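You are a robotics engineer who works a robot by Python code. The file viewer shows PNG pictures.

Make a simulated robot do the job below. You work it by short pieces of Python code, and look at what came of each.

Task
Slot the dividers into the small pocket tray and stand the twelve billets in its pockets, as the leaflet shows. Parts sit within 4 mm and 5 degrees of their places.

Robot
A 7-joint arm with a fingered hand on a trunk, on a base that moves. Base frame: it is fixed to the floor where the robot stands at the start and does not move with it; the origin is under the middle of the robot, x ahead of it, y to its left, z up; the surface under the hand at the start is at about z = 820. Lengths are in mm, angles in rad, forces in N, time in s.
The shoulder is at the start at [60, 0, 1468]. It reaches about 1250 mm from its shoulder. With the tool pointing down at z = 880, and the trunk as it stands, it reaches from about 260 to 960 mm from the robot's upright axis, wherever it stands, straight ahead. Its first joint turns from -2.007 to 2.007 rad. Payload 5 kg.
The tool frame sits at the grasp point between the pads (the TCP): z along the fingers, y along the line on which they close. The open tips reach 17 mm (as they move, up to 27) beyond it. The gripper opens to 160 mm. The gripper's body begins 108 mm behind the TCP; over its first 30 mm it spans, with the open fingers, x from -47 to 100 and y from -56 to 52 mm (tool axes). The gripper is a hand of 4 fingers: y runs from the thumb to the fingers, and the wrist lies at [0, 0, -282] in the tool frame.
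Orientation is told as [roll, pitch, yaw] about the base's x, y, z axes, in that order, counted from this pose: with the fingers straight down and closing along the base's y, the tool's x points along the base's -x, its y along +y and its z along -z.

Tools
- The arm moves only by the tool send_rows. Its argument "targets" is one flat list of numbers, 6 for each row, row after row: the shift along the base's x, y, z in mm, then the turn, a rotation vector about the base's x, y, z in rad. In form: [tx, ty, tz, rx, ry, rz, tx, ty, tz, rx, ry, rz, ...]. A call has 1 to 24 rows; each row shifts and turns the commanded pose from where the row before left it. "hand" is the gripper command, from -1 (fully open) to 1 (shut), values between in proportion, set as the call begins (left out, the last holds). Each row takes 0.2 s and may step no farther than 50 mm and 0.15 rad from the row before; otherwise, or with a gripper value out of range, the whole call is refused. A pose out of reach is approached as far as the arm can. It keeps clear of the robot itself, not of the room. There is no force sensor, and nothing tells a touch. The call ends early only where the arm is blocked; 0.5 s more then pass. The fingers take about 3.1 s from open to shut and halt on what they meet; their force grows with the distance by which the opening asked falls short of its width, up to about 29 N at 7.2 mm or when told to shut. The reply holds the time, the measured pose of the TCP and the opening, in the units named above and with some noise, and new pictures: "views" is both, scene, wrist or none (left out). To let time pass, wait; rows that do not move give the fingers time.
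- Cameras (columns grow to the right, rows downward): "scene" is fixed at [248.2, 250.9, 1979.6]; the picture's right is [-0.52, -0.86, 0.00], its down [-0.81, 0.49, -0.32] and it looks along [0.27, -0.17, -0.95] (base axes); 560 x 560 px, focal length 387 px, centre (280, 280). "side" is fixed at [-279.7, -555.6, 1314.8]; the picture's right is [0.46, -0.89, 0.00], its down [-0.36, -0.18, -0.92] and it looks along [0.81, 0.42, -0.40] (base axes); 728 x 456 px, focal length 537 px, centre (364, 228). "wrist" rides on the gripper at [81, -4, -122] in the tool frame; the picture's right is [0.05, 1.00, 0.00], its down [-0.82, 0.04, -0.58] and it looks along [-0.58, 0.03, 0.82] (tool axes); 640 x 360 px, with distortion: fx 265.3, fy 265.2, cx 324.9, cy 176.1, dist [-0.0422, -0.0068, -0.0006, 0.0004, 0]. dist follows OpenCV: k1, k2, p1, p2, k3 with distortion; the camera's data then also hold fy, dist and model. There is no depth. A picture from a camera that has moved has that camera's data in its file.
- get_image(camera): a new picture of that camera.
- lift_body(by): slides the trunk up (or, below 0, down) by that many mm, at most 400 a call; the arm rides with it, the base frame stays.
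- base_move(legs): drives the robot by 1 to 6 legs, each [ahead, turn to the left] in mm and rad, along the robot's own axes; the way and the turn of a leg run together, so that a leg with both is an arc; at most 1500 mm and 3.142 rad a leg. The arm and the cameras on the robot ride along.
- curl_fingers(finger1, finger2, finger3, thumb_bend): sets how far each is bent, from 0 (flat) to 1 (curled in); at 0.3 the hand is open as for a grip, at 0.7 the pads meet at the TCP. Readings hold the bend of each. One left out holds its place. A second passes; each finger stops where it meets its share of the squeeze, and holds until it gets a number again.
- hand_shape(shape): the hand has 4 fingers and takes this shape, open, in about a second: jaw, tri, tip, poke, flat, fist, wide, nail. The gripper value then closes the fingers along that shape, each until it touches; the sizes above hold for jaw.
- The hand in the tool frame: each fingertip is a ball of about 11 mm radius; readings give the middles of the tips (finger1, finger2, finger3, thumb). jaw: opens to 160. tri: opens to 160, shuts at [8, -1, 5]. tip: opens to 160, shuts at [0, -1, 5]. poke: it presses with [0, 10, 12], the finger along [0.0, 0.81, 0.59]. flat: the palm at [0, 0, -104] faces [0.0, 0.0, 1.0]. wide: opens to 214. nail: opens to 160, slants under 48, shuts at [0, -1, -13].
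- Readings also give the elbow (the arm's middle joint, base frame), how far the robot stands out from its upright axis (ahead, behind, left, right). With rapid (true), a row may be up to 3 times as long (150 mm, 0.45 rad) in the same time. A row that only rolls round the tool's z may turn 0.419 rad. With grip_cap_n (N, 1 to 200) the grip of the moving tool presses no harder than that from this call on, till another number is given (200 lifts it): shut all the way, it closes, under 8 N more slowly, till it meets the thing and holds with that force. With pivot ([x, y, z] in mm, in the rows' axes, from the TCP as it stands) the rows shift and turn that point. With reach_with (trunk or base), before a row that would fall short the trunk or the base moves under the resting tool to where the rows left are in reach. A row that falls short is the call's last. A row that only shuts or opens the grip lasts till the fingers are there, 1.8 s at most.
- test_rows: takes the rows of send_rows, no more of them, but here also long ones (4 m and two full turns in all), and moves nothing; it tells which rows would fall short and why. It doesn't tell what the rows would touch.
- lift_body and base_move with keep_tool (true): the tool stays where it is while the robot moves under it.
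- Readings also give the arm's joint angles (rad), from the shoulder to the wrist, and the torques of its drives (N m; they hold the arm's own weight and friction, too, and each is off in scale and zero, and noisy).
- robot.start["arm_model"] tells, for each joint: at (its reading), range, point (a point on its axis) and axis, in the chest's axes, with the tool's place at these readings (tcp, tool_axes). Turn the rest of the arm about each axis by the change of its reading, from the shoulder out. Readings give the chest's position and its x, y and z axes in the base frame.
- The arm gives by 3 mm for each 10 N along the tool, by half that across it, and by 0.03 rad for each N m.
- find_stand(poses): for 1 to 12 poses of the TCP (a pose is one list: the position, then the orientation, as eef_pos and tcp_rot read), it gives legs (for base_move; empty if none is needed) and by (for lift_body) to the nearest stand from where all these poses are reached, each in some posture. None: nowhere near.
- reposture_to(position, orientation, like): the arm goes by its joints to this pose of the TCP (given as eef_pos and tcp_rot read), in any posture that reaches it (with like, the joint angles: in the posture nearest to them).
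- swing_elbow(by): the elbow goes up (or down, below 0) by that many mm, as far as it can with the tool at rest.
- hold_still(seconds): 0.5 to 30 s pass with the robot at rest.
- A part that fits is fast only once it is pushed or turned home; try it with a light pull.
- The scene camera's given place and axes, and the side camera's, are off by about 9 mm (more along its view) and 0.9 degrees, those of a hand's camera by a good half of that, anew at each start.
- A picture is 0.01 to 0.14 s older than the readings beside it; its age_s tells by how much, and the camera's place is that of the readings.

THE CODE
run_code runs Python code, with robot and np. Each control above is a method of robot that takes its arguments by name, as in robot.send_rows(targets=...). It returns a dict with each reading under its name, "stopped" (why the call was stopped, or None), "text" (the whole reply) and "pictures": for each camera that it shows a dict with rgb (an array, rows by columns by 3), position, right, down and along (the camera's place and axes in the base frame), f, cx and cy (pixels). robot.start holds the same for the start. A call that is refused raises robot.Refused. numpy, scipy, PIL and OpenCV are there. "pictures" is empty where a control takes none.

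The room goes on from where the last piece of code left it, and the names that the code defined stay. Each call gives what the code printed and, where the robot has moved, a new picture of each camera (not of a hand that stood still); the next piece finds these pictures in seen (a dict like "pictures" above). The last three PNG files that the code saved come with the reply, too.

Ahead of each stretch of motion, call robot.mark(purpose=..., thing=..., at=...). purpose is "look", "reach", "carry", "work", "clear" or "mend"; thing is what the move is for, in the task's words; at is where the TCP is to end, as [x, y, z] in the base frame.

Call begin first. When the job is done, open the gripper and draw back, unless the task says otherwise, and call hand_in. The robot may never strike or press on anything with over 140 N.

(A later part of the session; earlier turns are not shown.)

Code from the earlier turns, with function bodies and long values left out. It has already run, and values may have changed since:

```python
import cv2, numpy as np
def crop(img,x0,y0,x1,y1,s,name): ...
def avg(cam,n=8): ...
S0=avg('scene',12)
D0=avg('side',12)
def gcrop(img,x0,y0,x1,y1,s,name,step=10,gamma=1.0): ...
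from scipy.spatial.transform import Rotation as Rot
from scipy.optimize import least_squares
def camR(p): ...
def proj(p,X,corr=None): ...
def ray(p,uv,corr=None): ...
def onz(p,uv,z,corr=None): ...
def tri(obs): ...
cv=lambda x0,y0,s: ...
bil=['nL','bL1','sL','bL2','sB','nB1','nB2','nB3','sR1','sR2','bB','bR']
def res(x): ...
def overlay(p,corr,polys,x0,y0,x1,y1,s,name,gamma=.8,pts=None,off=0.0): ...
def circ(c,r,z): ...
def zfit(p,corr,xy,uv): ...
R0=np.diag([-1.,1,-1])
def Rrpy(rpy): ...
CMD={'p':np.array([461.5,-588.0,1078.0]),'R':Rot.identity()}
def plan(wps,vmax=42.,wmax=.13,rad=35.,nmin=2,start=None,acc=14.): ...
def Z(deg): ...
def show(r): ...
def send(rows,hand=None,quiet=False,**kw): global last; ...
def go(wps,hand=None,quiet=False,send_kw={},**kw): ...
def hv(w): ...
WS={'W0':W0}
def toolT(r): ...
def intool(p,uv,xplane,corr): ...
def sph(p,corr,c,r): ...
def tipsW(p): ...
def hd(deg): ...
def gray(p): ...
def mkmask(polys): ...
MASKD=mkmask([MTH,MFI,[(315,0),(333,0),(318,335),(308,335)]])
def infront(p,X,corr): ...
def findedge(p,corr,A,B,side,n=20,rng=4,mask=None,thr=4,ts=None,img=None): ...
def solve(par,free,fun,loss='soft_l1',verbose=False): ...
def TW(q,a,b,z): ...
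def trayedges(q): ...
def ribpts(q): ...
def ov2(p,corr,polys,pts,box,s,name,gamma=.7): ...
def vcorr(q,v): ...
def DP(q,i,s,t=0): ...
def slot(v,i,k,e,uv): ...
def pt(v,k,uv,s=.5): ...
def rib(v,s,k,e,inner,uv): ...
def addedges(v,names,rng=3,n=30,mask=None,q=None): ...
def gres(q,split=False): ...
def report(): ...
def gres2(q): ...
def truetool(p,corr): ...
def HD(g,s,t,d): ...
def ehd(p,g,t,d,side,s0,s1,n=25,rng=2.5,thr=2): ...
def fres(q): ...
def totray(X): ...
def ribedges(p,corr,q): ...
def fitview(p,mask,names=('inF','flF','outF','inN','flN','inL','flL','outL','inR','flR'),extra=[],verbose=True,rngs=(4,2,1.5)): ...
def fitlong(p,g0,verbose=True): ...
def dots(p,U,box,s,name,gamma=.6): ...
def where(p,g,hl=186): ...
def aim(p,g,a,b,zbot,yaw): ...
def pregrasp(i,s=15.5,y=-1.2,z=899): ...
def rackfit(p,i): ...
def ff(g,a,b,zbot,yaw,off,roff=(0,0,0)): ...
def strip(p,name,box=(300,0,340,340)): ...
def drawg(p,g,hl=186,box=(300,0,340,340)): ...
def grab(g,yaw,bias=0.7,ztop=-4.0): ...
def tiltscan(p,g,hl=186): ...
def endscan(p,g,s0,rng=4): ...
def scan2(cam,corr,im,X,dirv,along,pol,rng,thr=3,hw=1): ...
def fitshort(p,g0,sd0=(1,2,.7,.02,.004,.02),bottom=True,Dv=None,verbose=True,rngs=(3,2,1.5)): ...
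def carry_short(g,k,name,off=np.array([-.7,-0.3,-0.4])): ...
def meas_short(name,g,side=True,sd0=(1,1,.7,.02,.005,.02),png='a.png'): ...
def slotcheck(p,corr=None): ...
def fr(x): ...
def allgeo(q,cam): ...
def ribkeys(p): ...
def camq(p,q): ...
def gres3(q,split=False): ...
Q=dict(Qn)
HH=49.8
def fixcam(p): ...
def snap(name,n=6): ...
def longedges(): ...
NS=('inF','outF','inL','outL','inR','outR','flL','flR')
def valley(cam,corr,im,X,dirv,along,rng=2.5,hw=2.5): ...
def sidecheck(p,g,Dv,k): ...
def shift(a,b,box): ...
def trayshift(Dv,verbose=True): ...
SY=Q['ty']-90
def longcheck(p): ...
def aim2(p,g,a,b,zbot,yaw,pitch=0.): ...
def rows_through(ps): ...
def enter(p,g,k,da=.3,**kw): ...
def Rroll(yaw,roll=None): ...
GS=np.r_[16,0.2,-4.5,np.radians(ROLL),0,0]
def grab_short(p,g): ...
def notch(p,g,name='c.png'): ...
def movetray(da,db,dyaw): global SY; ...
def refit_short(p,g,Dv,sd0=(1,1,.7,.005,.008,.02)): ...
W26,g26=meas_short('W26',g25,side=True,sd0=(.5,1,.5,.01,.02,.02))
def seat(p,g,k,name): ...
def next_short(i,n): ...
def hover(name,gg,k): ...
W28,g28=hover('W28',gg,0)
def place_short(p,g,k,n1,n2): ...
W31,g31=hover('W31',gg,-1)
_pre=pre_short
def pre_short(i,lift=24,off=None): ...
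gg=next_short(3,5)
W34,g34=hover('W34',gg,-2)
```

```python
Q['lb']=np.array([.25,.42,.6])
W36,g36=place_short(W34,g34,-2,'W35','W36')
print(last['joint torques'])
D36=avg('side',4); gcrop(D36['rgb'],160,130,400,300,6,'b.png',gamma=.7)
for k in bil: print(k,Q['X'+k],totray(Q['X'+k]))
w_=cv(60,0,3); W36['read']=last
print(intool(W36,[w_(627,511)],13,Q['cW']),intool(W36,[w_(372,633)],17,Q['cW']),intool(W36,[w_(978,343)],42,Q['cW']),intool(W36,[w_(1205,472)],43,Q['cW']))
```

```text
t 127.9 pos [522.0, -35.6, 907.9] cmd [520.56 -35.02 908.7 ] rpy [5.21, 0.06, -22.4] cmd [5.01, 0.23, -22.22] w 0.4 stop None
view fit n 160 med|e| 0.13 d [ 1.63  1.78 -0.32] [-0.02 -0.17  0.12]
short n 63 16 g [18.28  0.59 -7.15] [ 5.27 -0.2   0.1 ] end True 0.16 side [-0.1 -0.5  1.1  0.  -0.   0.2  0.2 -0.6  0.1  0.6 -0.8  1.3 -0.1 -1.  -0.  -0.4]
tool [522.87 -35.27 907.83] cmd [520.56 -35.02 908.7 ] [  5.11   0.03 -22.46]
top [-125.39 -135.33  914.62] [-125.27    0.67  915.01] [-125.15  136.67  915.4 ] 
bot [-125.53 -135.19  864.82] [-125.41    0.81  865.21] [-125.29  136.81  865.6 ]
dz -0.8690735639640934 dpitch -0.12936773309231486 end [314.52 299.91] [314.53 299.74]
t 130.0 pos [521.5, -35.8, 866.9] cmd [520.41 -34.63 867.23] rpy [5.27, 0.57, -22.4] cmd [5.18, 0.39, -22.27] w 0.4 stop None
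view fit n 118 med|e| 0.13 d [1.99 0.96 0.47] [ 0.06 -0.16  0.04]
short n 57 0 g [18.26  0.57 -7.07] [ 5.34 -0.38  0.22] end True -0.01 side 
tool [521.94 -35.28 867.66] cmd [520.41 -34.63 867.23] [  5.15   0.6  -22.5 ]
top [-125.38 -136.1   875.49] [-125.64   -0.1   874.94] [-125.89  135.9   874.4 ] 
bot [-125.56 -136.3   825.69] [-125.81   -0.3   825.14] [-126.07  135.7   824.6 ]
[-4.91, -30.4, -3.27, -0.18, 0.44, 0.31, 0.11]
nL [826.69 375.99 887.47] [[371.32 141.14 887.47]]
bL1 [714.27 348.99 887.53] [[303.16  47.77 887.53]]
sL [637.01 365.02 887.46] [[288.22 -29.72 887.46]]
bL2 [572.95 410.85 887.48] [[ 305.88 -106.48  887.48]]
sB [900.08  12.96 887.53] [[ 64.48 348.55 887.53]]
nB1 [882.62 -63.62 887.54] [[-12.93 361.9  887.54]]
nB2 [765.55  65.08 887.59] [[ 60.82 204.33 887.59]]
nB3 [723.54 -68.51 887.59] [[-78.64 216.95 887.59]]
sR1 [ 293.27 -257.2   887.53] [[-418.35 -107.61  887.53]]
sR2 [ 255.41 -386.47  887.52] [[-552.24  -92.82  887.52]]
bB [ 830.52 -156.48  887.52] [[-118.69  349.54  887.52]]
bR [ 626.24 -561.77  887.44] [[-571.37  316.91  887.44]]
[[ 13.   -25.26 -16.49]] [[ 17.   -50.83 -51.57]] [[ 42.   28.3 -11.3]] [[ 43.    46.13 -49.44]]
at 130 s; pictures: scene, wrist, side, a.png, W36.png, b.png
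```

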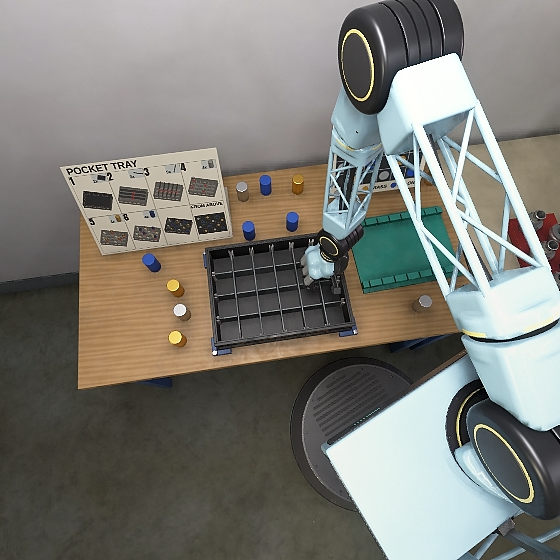

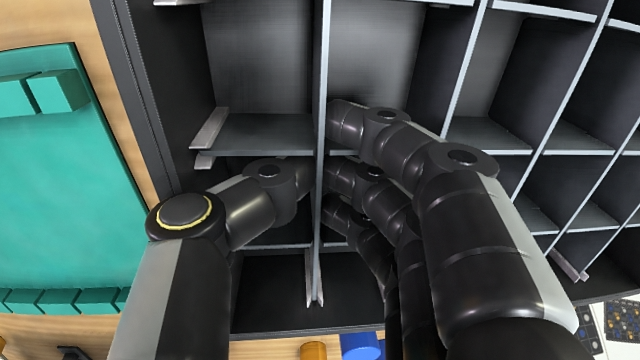

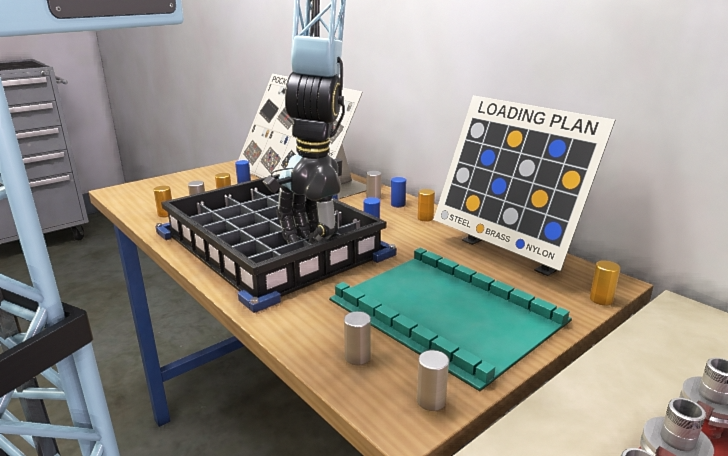

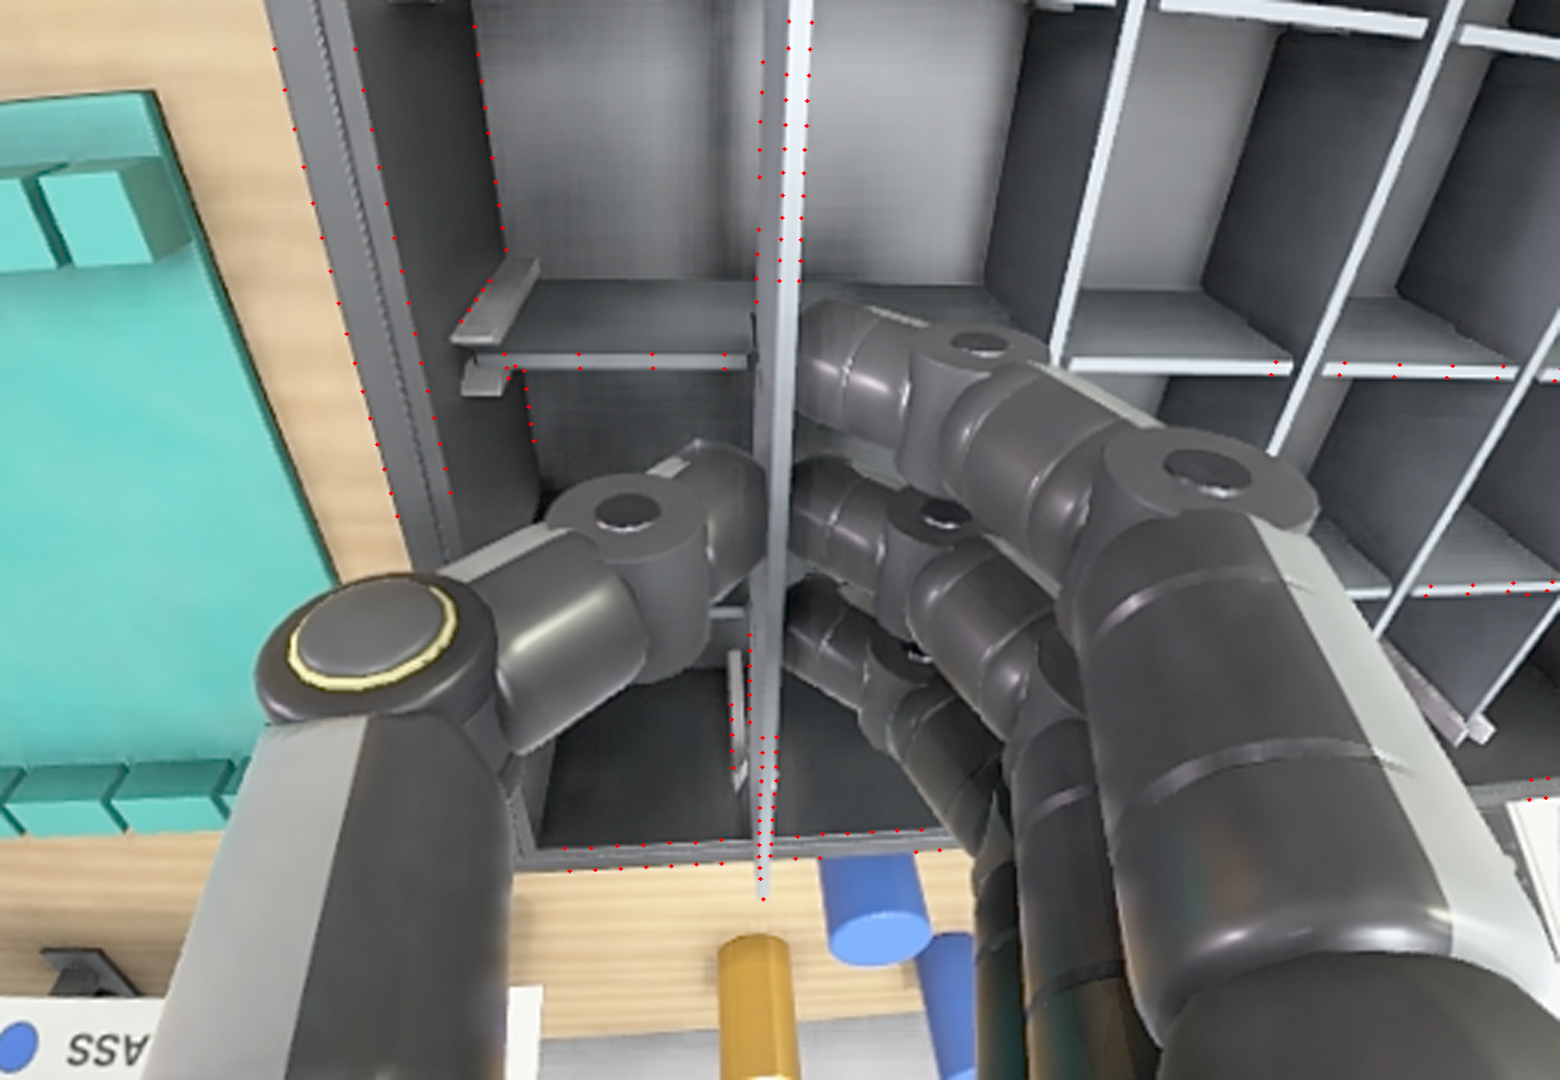

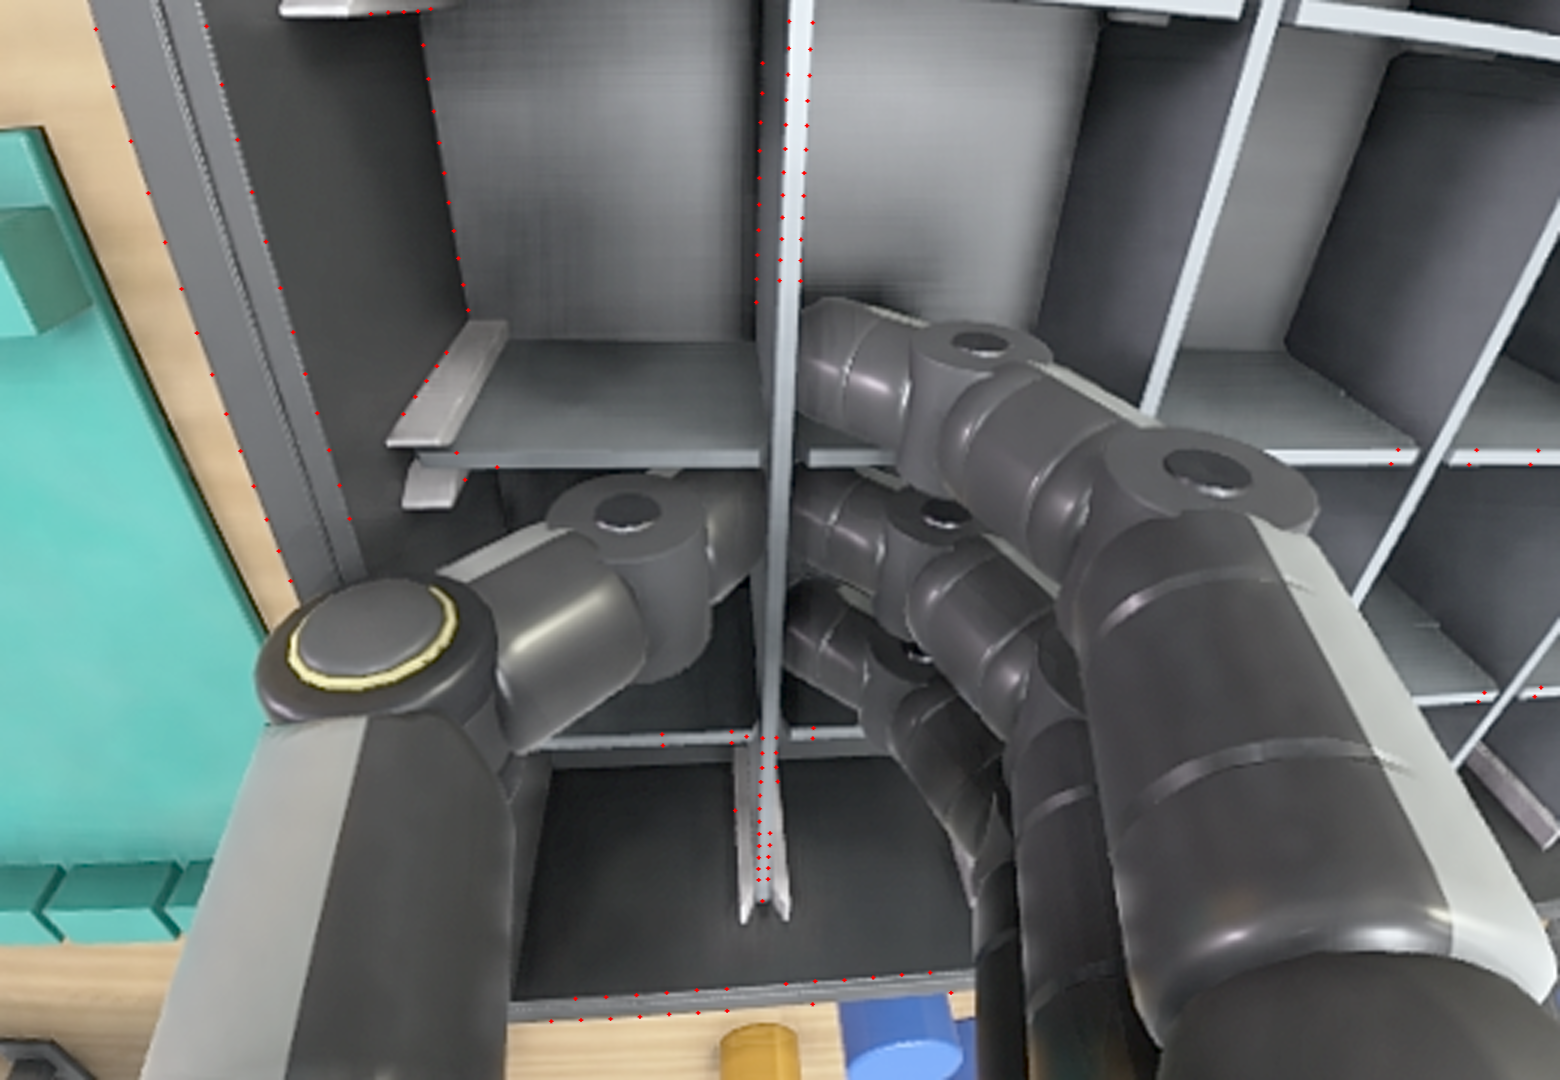

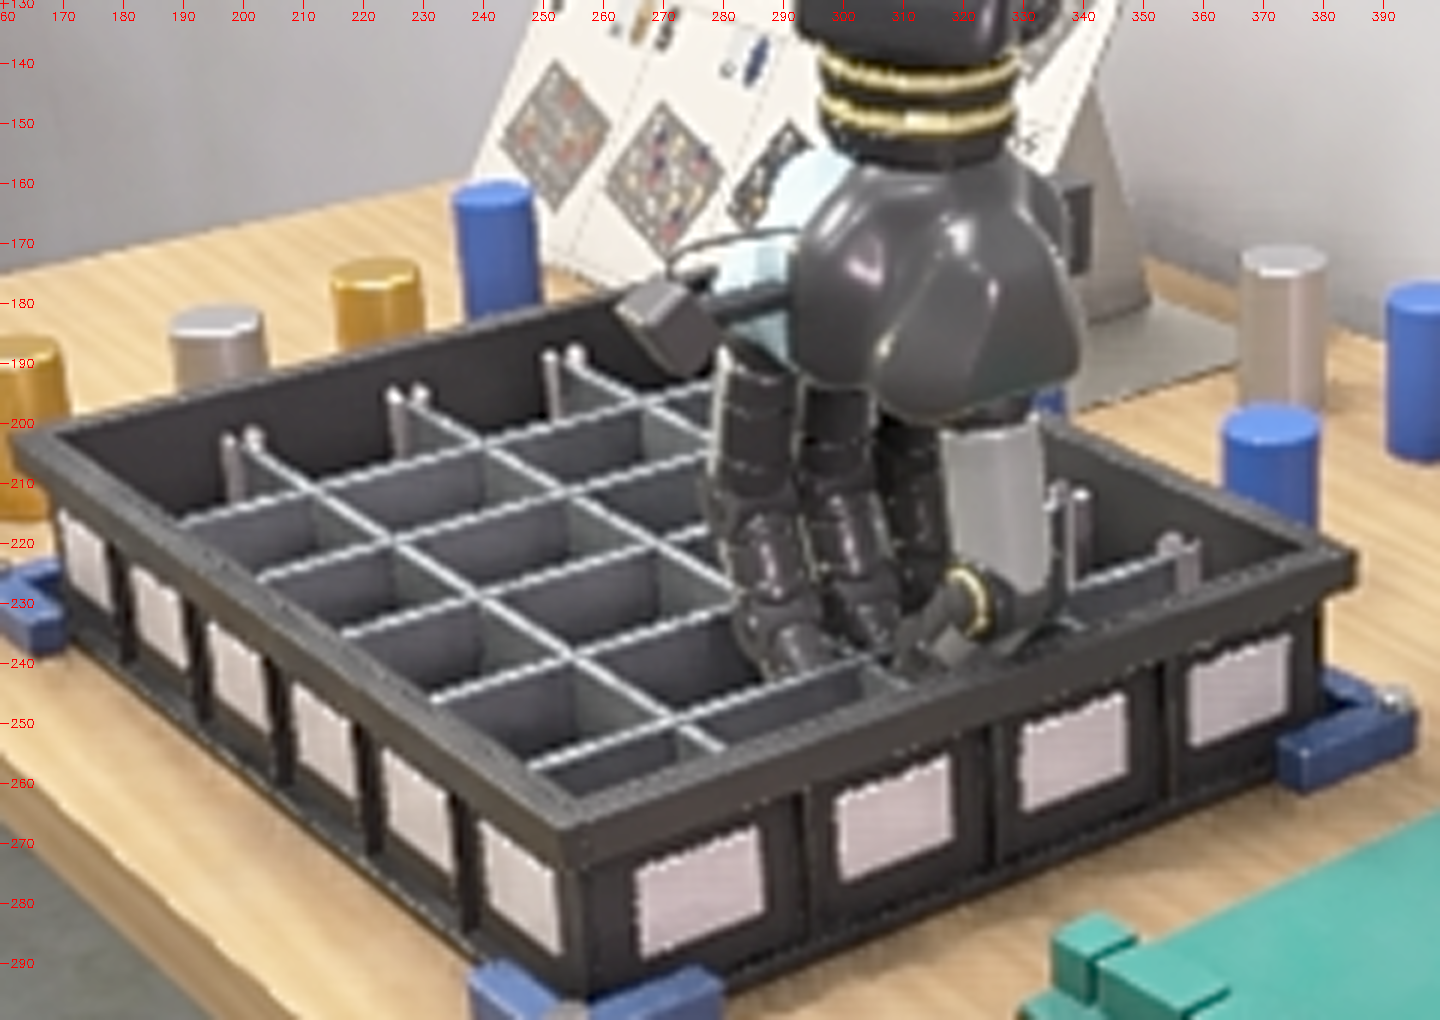

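```python
robot.mark(purpose='clear',thing='short divider 5',at=list(CMD['p']+[0,0,70]))
send([[0]*6],hand=hv(8),quiet=True)
up=CMD['p']+[0,0,75]; Rnow=CMD['R']
X=Q['XsR1']; d=X-up; d[2]=0; d/=np.linalg.norm(d)
tp=up+d*70; tp[2]=985
go([(up,Rnow,40),(tp,Z(-24))])
robot.mark(purpose='reach',thing='steel billet 1',at=[X[0],X[1],886])
r=robot.hand_shape(shape='tip'); last=r; print(r['text'])
W37=snap('W37',4); D37=avg('side',4); S37=avg('scene',4)
gcrop(D37['rgb'],230,40,470,300,5,'b.png',gamma=.7)
```

```text
t 133.1 pos [470.6, -82.5, 985.3] cmd [470.41 -83.62 985.  ] rpy [0.17, 0.23, -24.41] cmd [0.0, 0.0, -24.0] w 7.9 stop None
time_s: 134.0
eef_pos: [470.9, -83.0, 985.5]
tcp_rot: [0.002, 0.004, -0.426]
grip_width: 158.9
shape: tip
bend: [0.06, 0.31, 0.04, 0.32]
fingertips: [[29.6, 120.0, -11.1], [0.3, 89.5, 6.8], [-29.5, 121.6, -11.9], [0.5, -86.6, 6.3]]
joint angles: [0.148, 0.935, -0.054, 2.314, -0.414, -0.115, -0.913]
joint torques: [-5.65, -29.75, -5.02, 0.85, 0.58, 0.45, 0.43]
elbow: [486.3, -63.0, 1729.8]
trunk travel left (down, up): [-823.0, 167.0]
robot x, y, heading: [-2.9, 1.0, 0.004]
stands out: [571.0, 310.0, 350.0, 350.0]
chest position: [-0.3, -0.6, 1468.5]
chest axes: [[1.0, 0.0, -0.0001], [0.0, 1.0, 0.0], [0.0001, 0.0, 1.0]]
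at 134 s; pictures: scene, wrist, side, b.png
```

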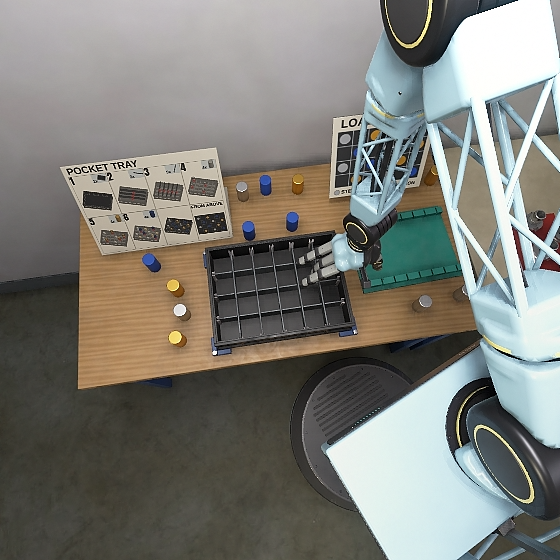

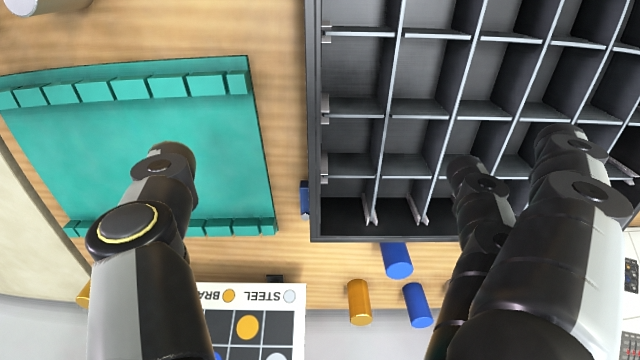

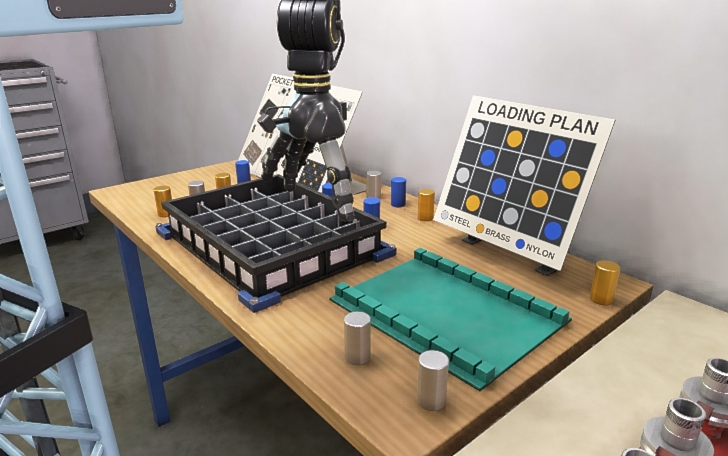

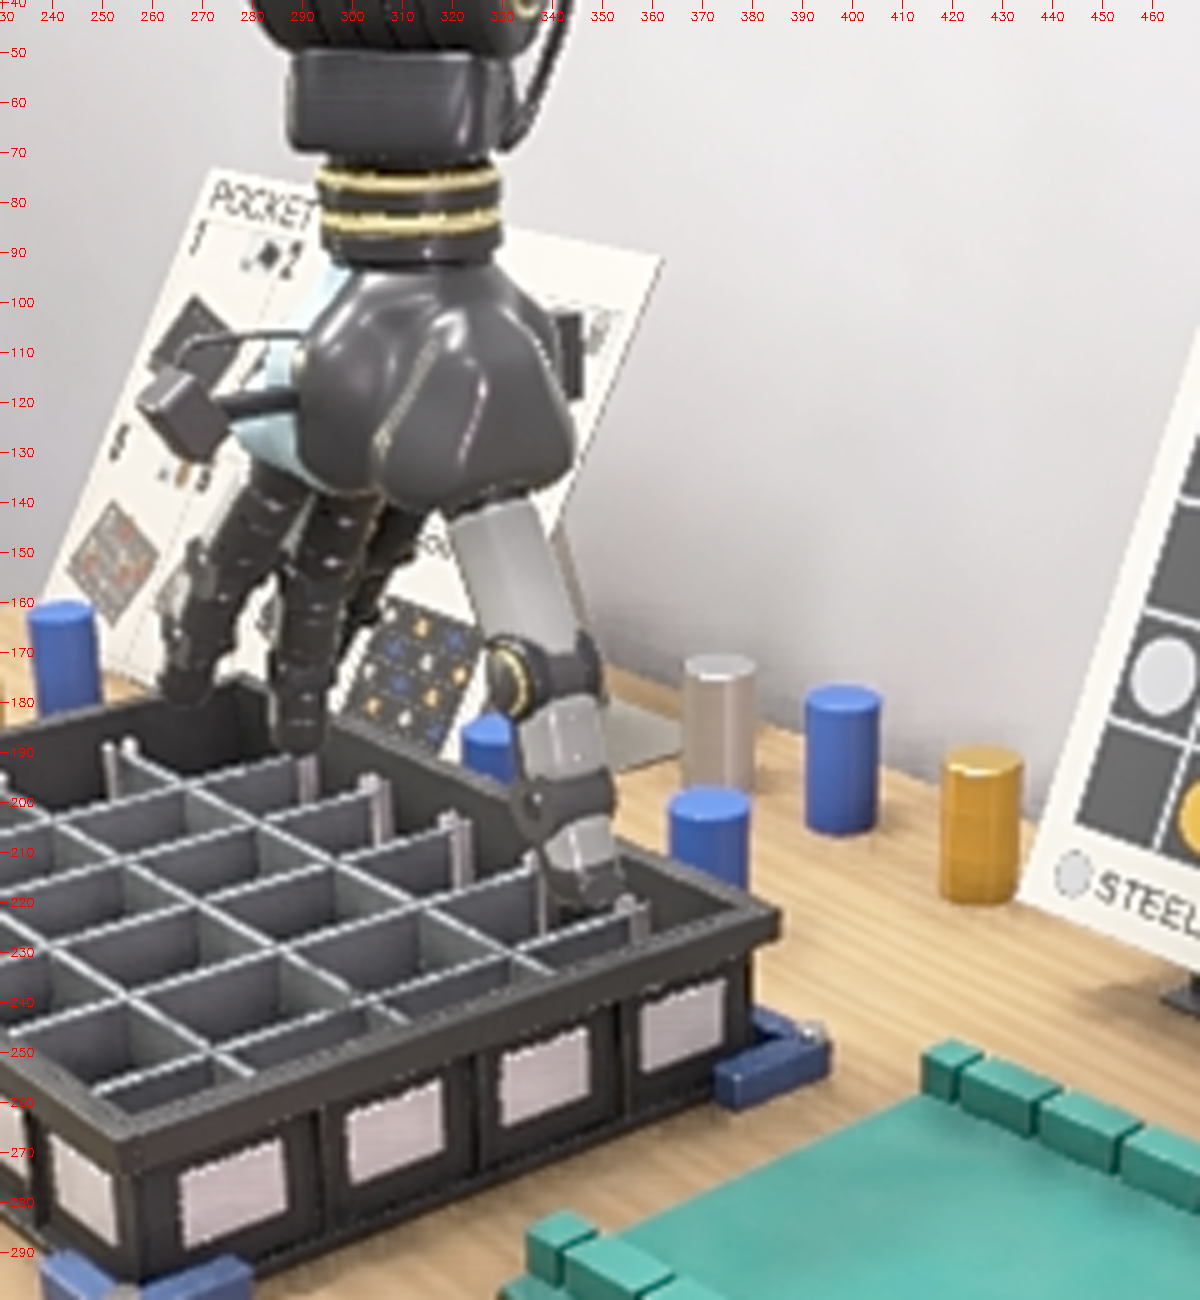

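```python
def cylsil(c,r,h,campos,ax=np.array([0,0,1.]),ch=1.0,na=9,ns=6):
    """silhouette samples of a cylinder with top centre c: (point, outward, along, kind)"""
    v=campos-c; v=v-ax*(v@ax); D=np.linalg.norm(v); e1=v/D; e2=np.cross(ax,e1); ph=np.arccos(min(r/D,.999)); out=[]
    rad=lambda t:e1*np.cos(t)+e2*np.sin(t); tan=lambda t:-e1*np.sin(t)+e2*np.cos(t)
    for t in np.linspace(ph+.35,2*np.pi-ph-.35,na): out.append((c+(r-ch*.5)*rad(t)-ax*ch*.3,rad(t),tan(t),'top'))
    for sg in(1,-1):
        for f in np.linspace(.1,.9,ns): out.append((c+r*rad(sg*ph)-ax*h*f,rad(sg*ph),ax,'side'))
    for t in np.linspace(-ph+.35,ph-.35,na): out.append((c+(r-ch*.5)*rad(t)-ax*(h-ch*.3),rad(t),tan(t),'bot'))
    return out
def cylobs(p,corr,c,r,h,rng,mask=None,kinds=('top','side','bot'),ax=np.array([0,0,1.]),cam=None,thr=5):
    cam=cam or p; t,_=ray(cam,[[0,0]],corr); o=[]
    for i,(X,n,a,k) in enumerate(cylsil(c,r,h,t,ax)):
        if k not in kinds or not infront(cam,X[None],corr)[0]: continue
        u=proj(cam,X,corr)[0]
        if not(4<u[0]<p['rgb'].shape[1]-4 and 4<u[1]<p['rgb'].shape[0]-4): continue
        if mask is not None and mask[int(u[1]),int(u[0])]: continue
        f=scan2(cam,corr,p['rgb'],X,n,a,0,rng,thr=thr,hw=1)
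        if f: o.append((i,*f))
    return o
def cylres(cam,corr,c,r,h,o,ax=np.array([0,0,1.])):
    if not o: return np.zeros(0)
    t,_=ray(cam,[[0,0]],corr); S_=cylsil(c,r,h,t,ax)
    return ((proj(cam,[S_[z[0]][0] for z in o],corr)-[z[1] for z in o])*[z[2] for z in o]).sum(1)
def fitcyl(views,c,r,h,sd=(3,3,3,2,4),kinds=('top','side','bot'),rngs=(4,2,1.5)):
    x0=np.r_[c,r,h]; x=x0.copy()
    for rng in rngs:
        O=[cylobs(p,cr,x[:3],x[3],x[4],rng,m,kinds) for p,cr,m in views]
        s=least_squares(lambda x:np.concatenate([cylres(p,cr,x[:3],x[3],x[4],o)/.4 for (p,cr,m),o in zip(views,O)]+[(x-x0)/sd]),x,loss='cauchy',f_scale=1.5); x=s.x
    return x,[len(o) for o in O],np.median(abs(s.fun[:-5]))*.4
vw=lambda *n:[(WS[k],WS[k]['corr'],MASKD) for k in n]
print('sL',fitcyl(vw('W20','W21','W22','W23','W24','W25'),Q['XsL'],19,67))
print('bL1',fitcyl(vw('W25','W26','W28','W29','W4','W10','W11'),Q['XbL1'],19,67))
print('nB2',fitcyl(vw('W4','W5','W6','W10','W11'),Q['XnB2'],19,67))
print('nL',fitcyl(vw('W4','W5','W25','W28','W29'),Q['XnL'],19,67))
for k in('sR1','sR2','bR'): print(k,fitcyl([(D0,Q['cD'],None),(S0,Q['cS'],None)],Q['X'+k],19,67,rngs=(2,1.5)))
p=WS['W21']; c=Q['XsL']
ov2(p,p['corr'],[circ(c,19,887.5),circ(c,19,820)],None,(460,20,610,130),10,'a.png')
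p=WS['W5']; c=Q['XnB2']
ov2(p,p['corr'],[circ(c,19,887.5),circ(c,19,820)],None,(105,110,215,210),10,'b.png')
```

```text
sL (array([637.23, 365.51, 889.29,  18.9 ,  68.08]), [25, 13, 26, 29, 22, 28], np.float64(0.3172657724007107))
bL1 (array([715.25, 350.05, 888.77,  18.89,  68.19]), [26, 30, 27, 13, 12, 23, 14], np.float64(0.14516009597769836))
nB2 (array([765.65,  65.48, 889.27,  18.75,  67.98]), [30, 27, 21, 23, 18], np.float64(0.10040344907335781))
nL (array([826.65, 376.71, 889.23,  18.78,  68.22]), [30, 30, 19, 29, 23], np.float64(0.08167822850892022))
sR1 (array([ 293.03, -257.05,  888.67,   18.94,   67.8 ]), [28, 27], np.float64(0.14522021072897764))
sR2 (array([ 255.13, -386.55,  889.23,   18.79,   68.49]), [30, 25], np.float64(0.16264014675536048))
bR (array([ 625.63, -561.96,  889.63,   19.16,   67.7 ]), [29, 28], np.float64(0.10489007915673898))
at 134 s; pictures: a.png, b.png
```

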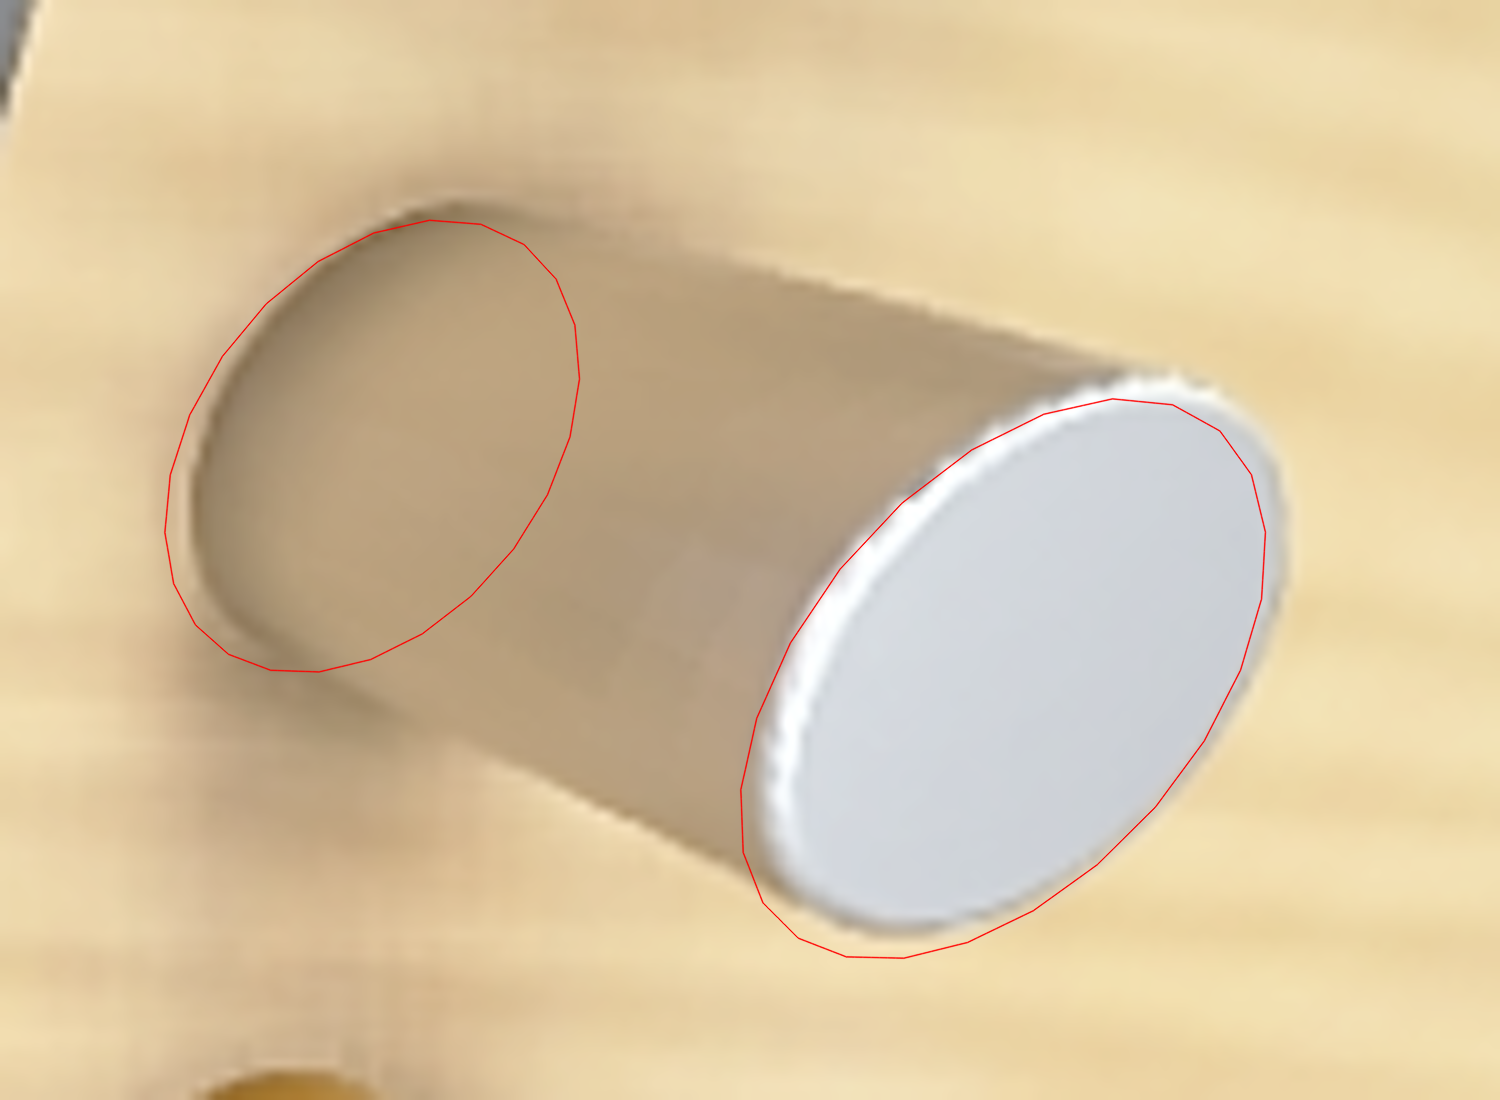

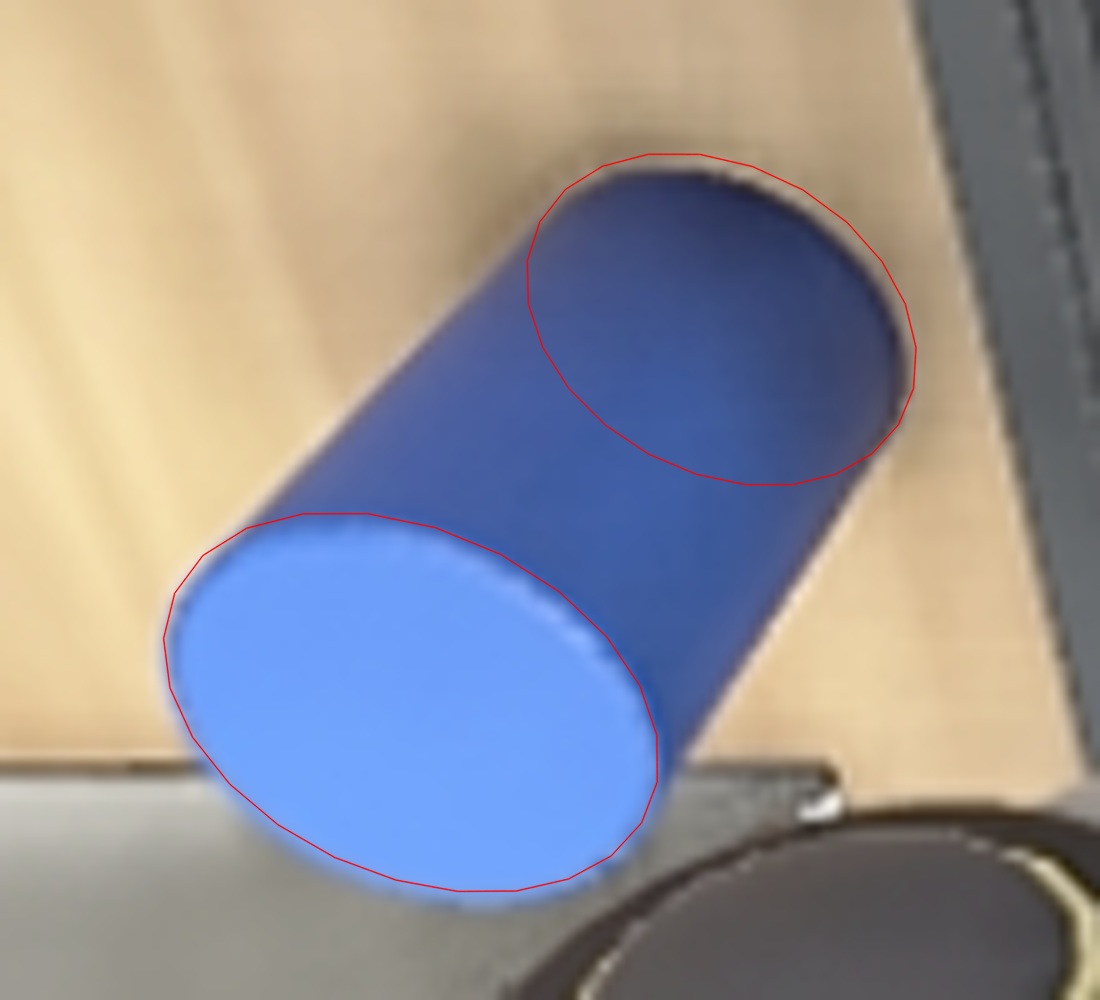

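```python
BR=18.8; BH=68.3; BZ=889.2
BX={k:np.r_[Q['X'+k][:2],BZ] for k in bil}
for k in bil:
    x,n,e=fitcyl([(D0,Q['cD'],None),(S0,Q['cS'],None)],BX[k],BR,BH,sd=(2,2,.2,.1,.2),rngs=(1.5,1.5),kinds=('top','side')); print(k,x[:2],x[:2]-BX[k][:2],n,e.round(2))
BX['sL'][:2]=637.2,365.5; BX['bL1'][:2]=715.2,350.0; BX['nB2'][:2]=765.65,65.5; BX['nL'][:2]=826.65,376.7; BX['sR1'][:2]=293.0,-257.0; BX['sR2'][:2]=255.1,-386.5
def Rt3(yaw,roll=0.,pitch=0.):
    """roll>0: wrist leans to the thumb side; pitch>0: wrist leans away from the camera side"""
    return Rot.from_matrix(Z(yaw).as_matrix()@R0@Rot.from_rotvec([0,np.radians(pitch),0]).as_matrix()@Rot.from_rotvec([-np.radians(roll),0,0]).as_matrix()@R0)
R=Rt3(SY+45,2.5); tp=BX['sR1']+[0,0,26]; over=tp+[0,0,55]
rows=plan([(over,R,45),(tp,R)],vmax=30,wmax=.10); print(len(rows),robot.test_rows(targets=rows.ravel().tolist())['text'])
r=send(rows,hand=hv(50)); print(r['fingertips'],r['joint angles'])
W38=snap('W38',6); D38=avg('side',6)
gcrop(W38['rgb'],140,60,520,300,4,'a.png',gamma=.7)
gcrop(D38['rgb'],280,190,440,370,8,'b.png',gamma=.7)
```

```text
nL [826.23 376.02] [-0.46  0.03] [21, 21] 0.11
bL1 [712.86 348.37] [-1.42 -0.62] [17, 19] 0.18
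sL [635.82 364.55] [-1.19 -0.47] [14, 17] 0.17
bL2 [571.96 410.7 ] [-0.99 -0.15] [18, 20] 0.17
sB [899.33  13.24] [-0.75  0.28] [19, 21] 0.24
nB1 [882.25 -63.94] [-0.36 -0.31] [21, 21] 0.11
nB2 [766.23  65.41] [0.68 0.33] [18, 21] 0.08
nB3 [722.71 -68.63] [-0.83 -0.12] [17, 21] 0.11
sR1 [ 292.88 -257.23] [-0.39 -0.03] [19, 18] 0.2
sR2 [ 255.11 -386.67] [-0.3 -0.2] [21, 16] 0.22
bB [ 829.26 -157.43] [-1.26 -0.94] [21, 20] 0.27
bR [ 626.05 -561.93] [-0.18 -0.16] [20, 19] 0.15
12 every row is in reach
fingertips at the last pose, as now bent (base frame): [[221.0, -157.0, 932.0], [260.0, -174.0, 911.0], [276.0, -134.0, 932.0], [326.0, -337.0, 904.0]]
t 136.9 pos [294.7, -256.9, 916.2] cmd [ 293.  -257.   915.2] rpy [2.41, -0.17, 22.23] cmd [2.5, 0.0, 22.37] w 50.1 stop None
[[29.7, 123.5, -12.7], [0.0, 35.0, 6.1], [-29.7, 122.5, -13.7], [0.3, -38.2, 3.7]] [0.386, 1.206, -0.407, 2.356, -0.89, -0.532, -1.695]
at 137 s; pictures: scene, wrist, side, a.png, b.png
```

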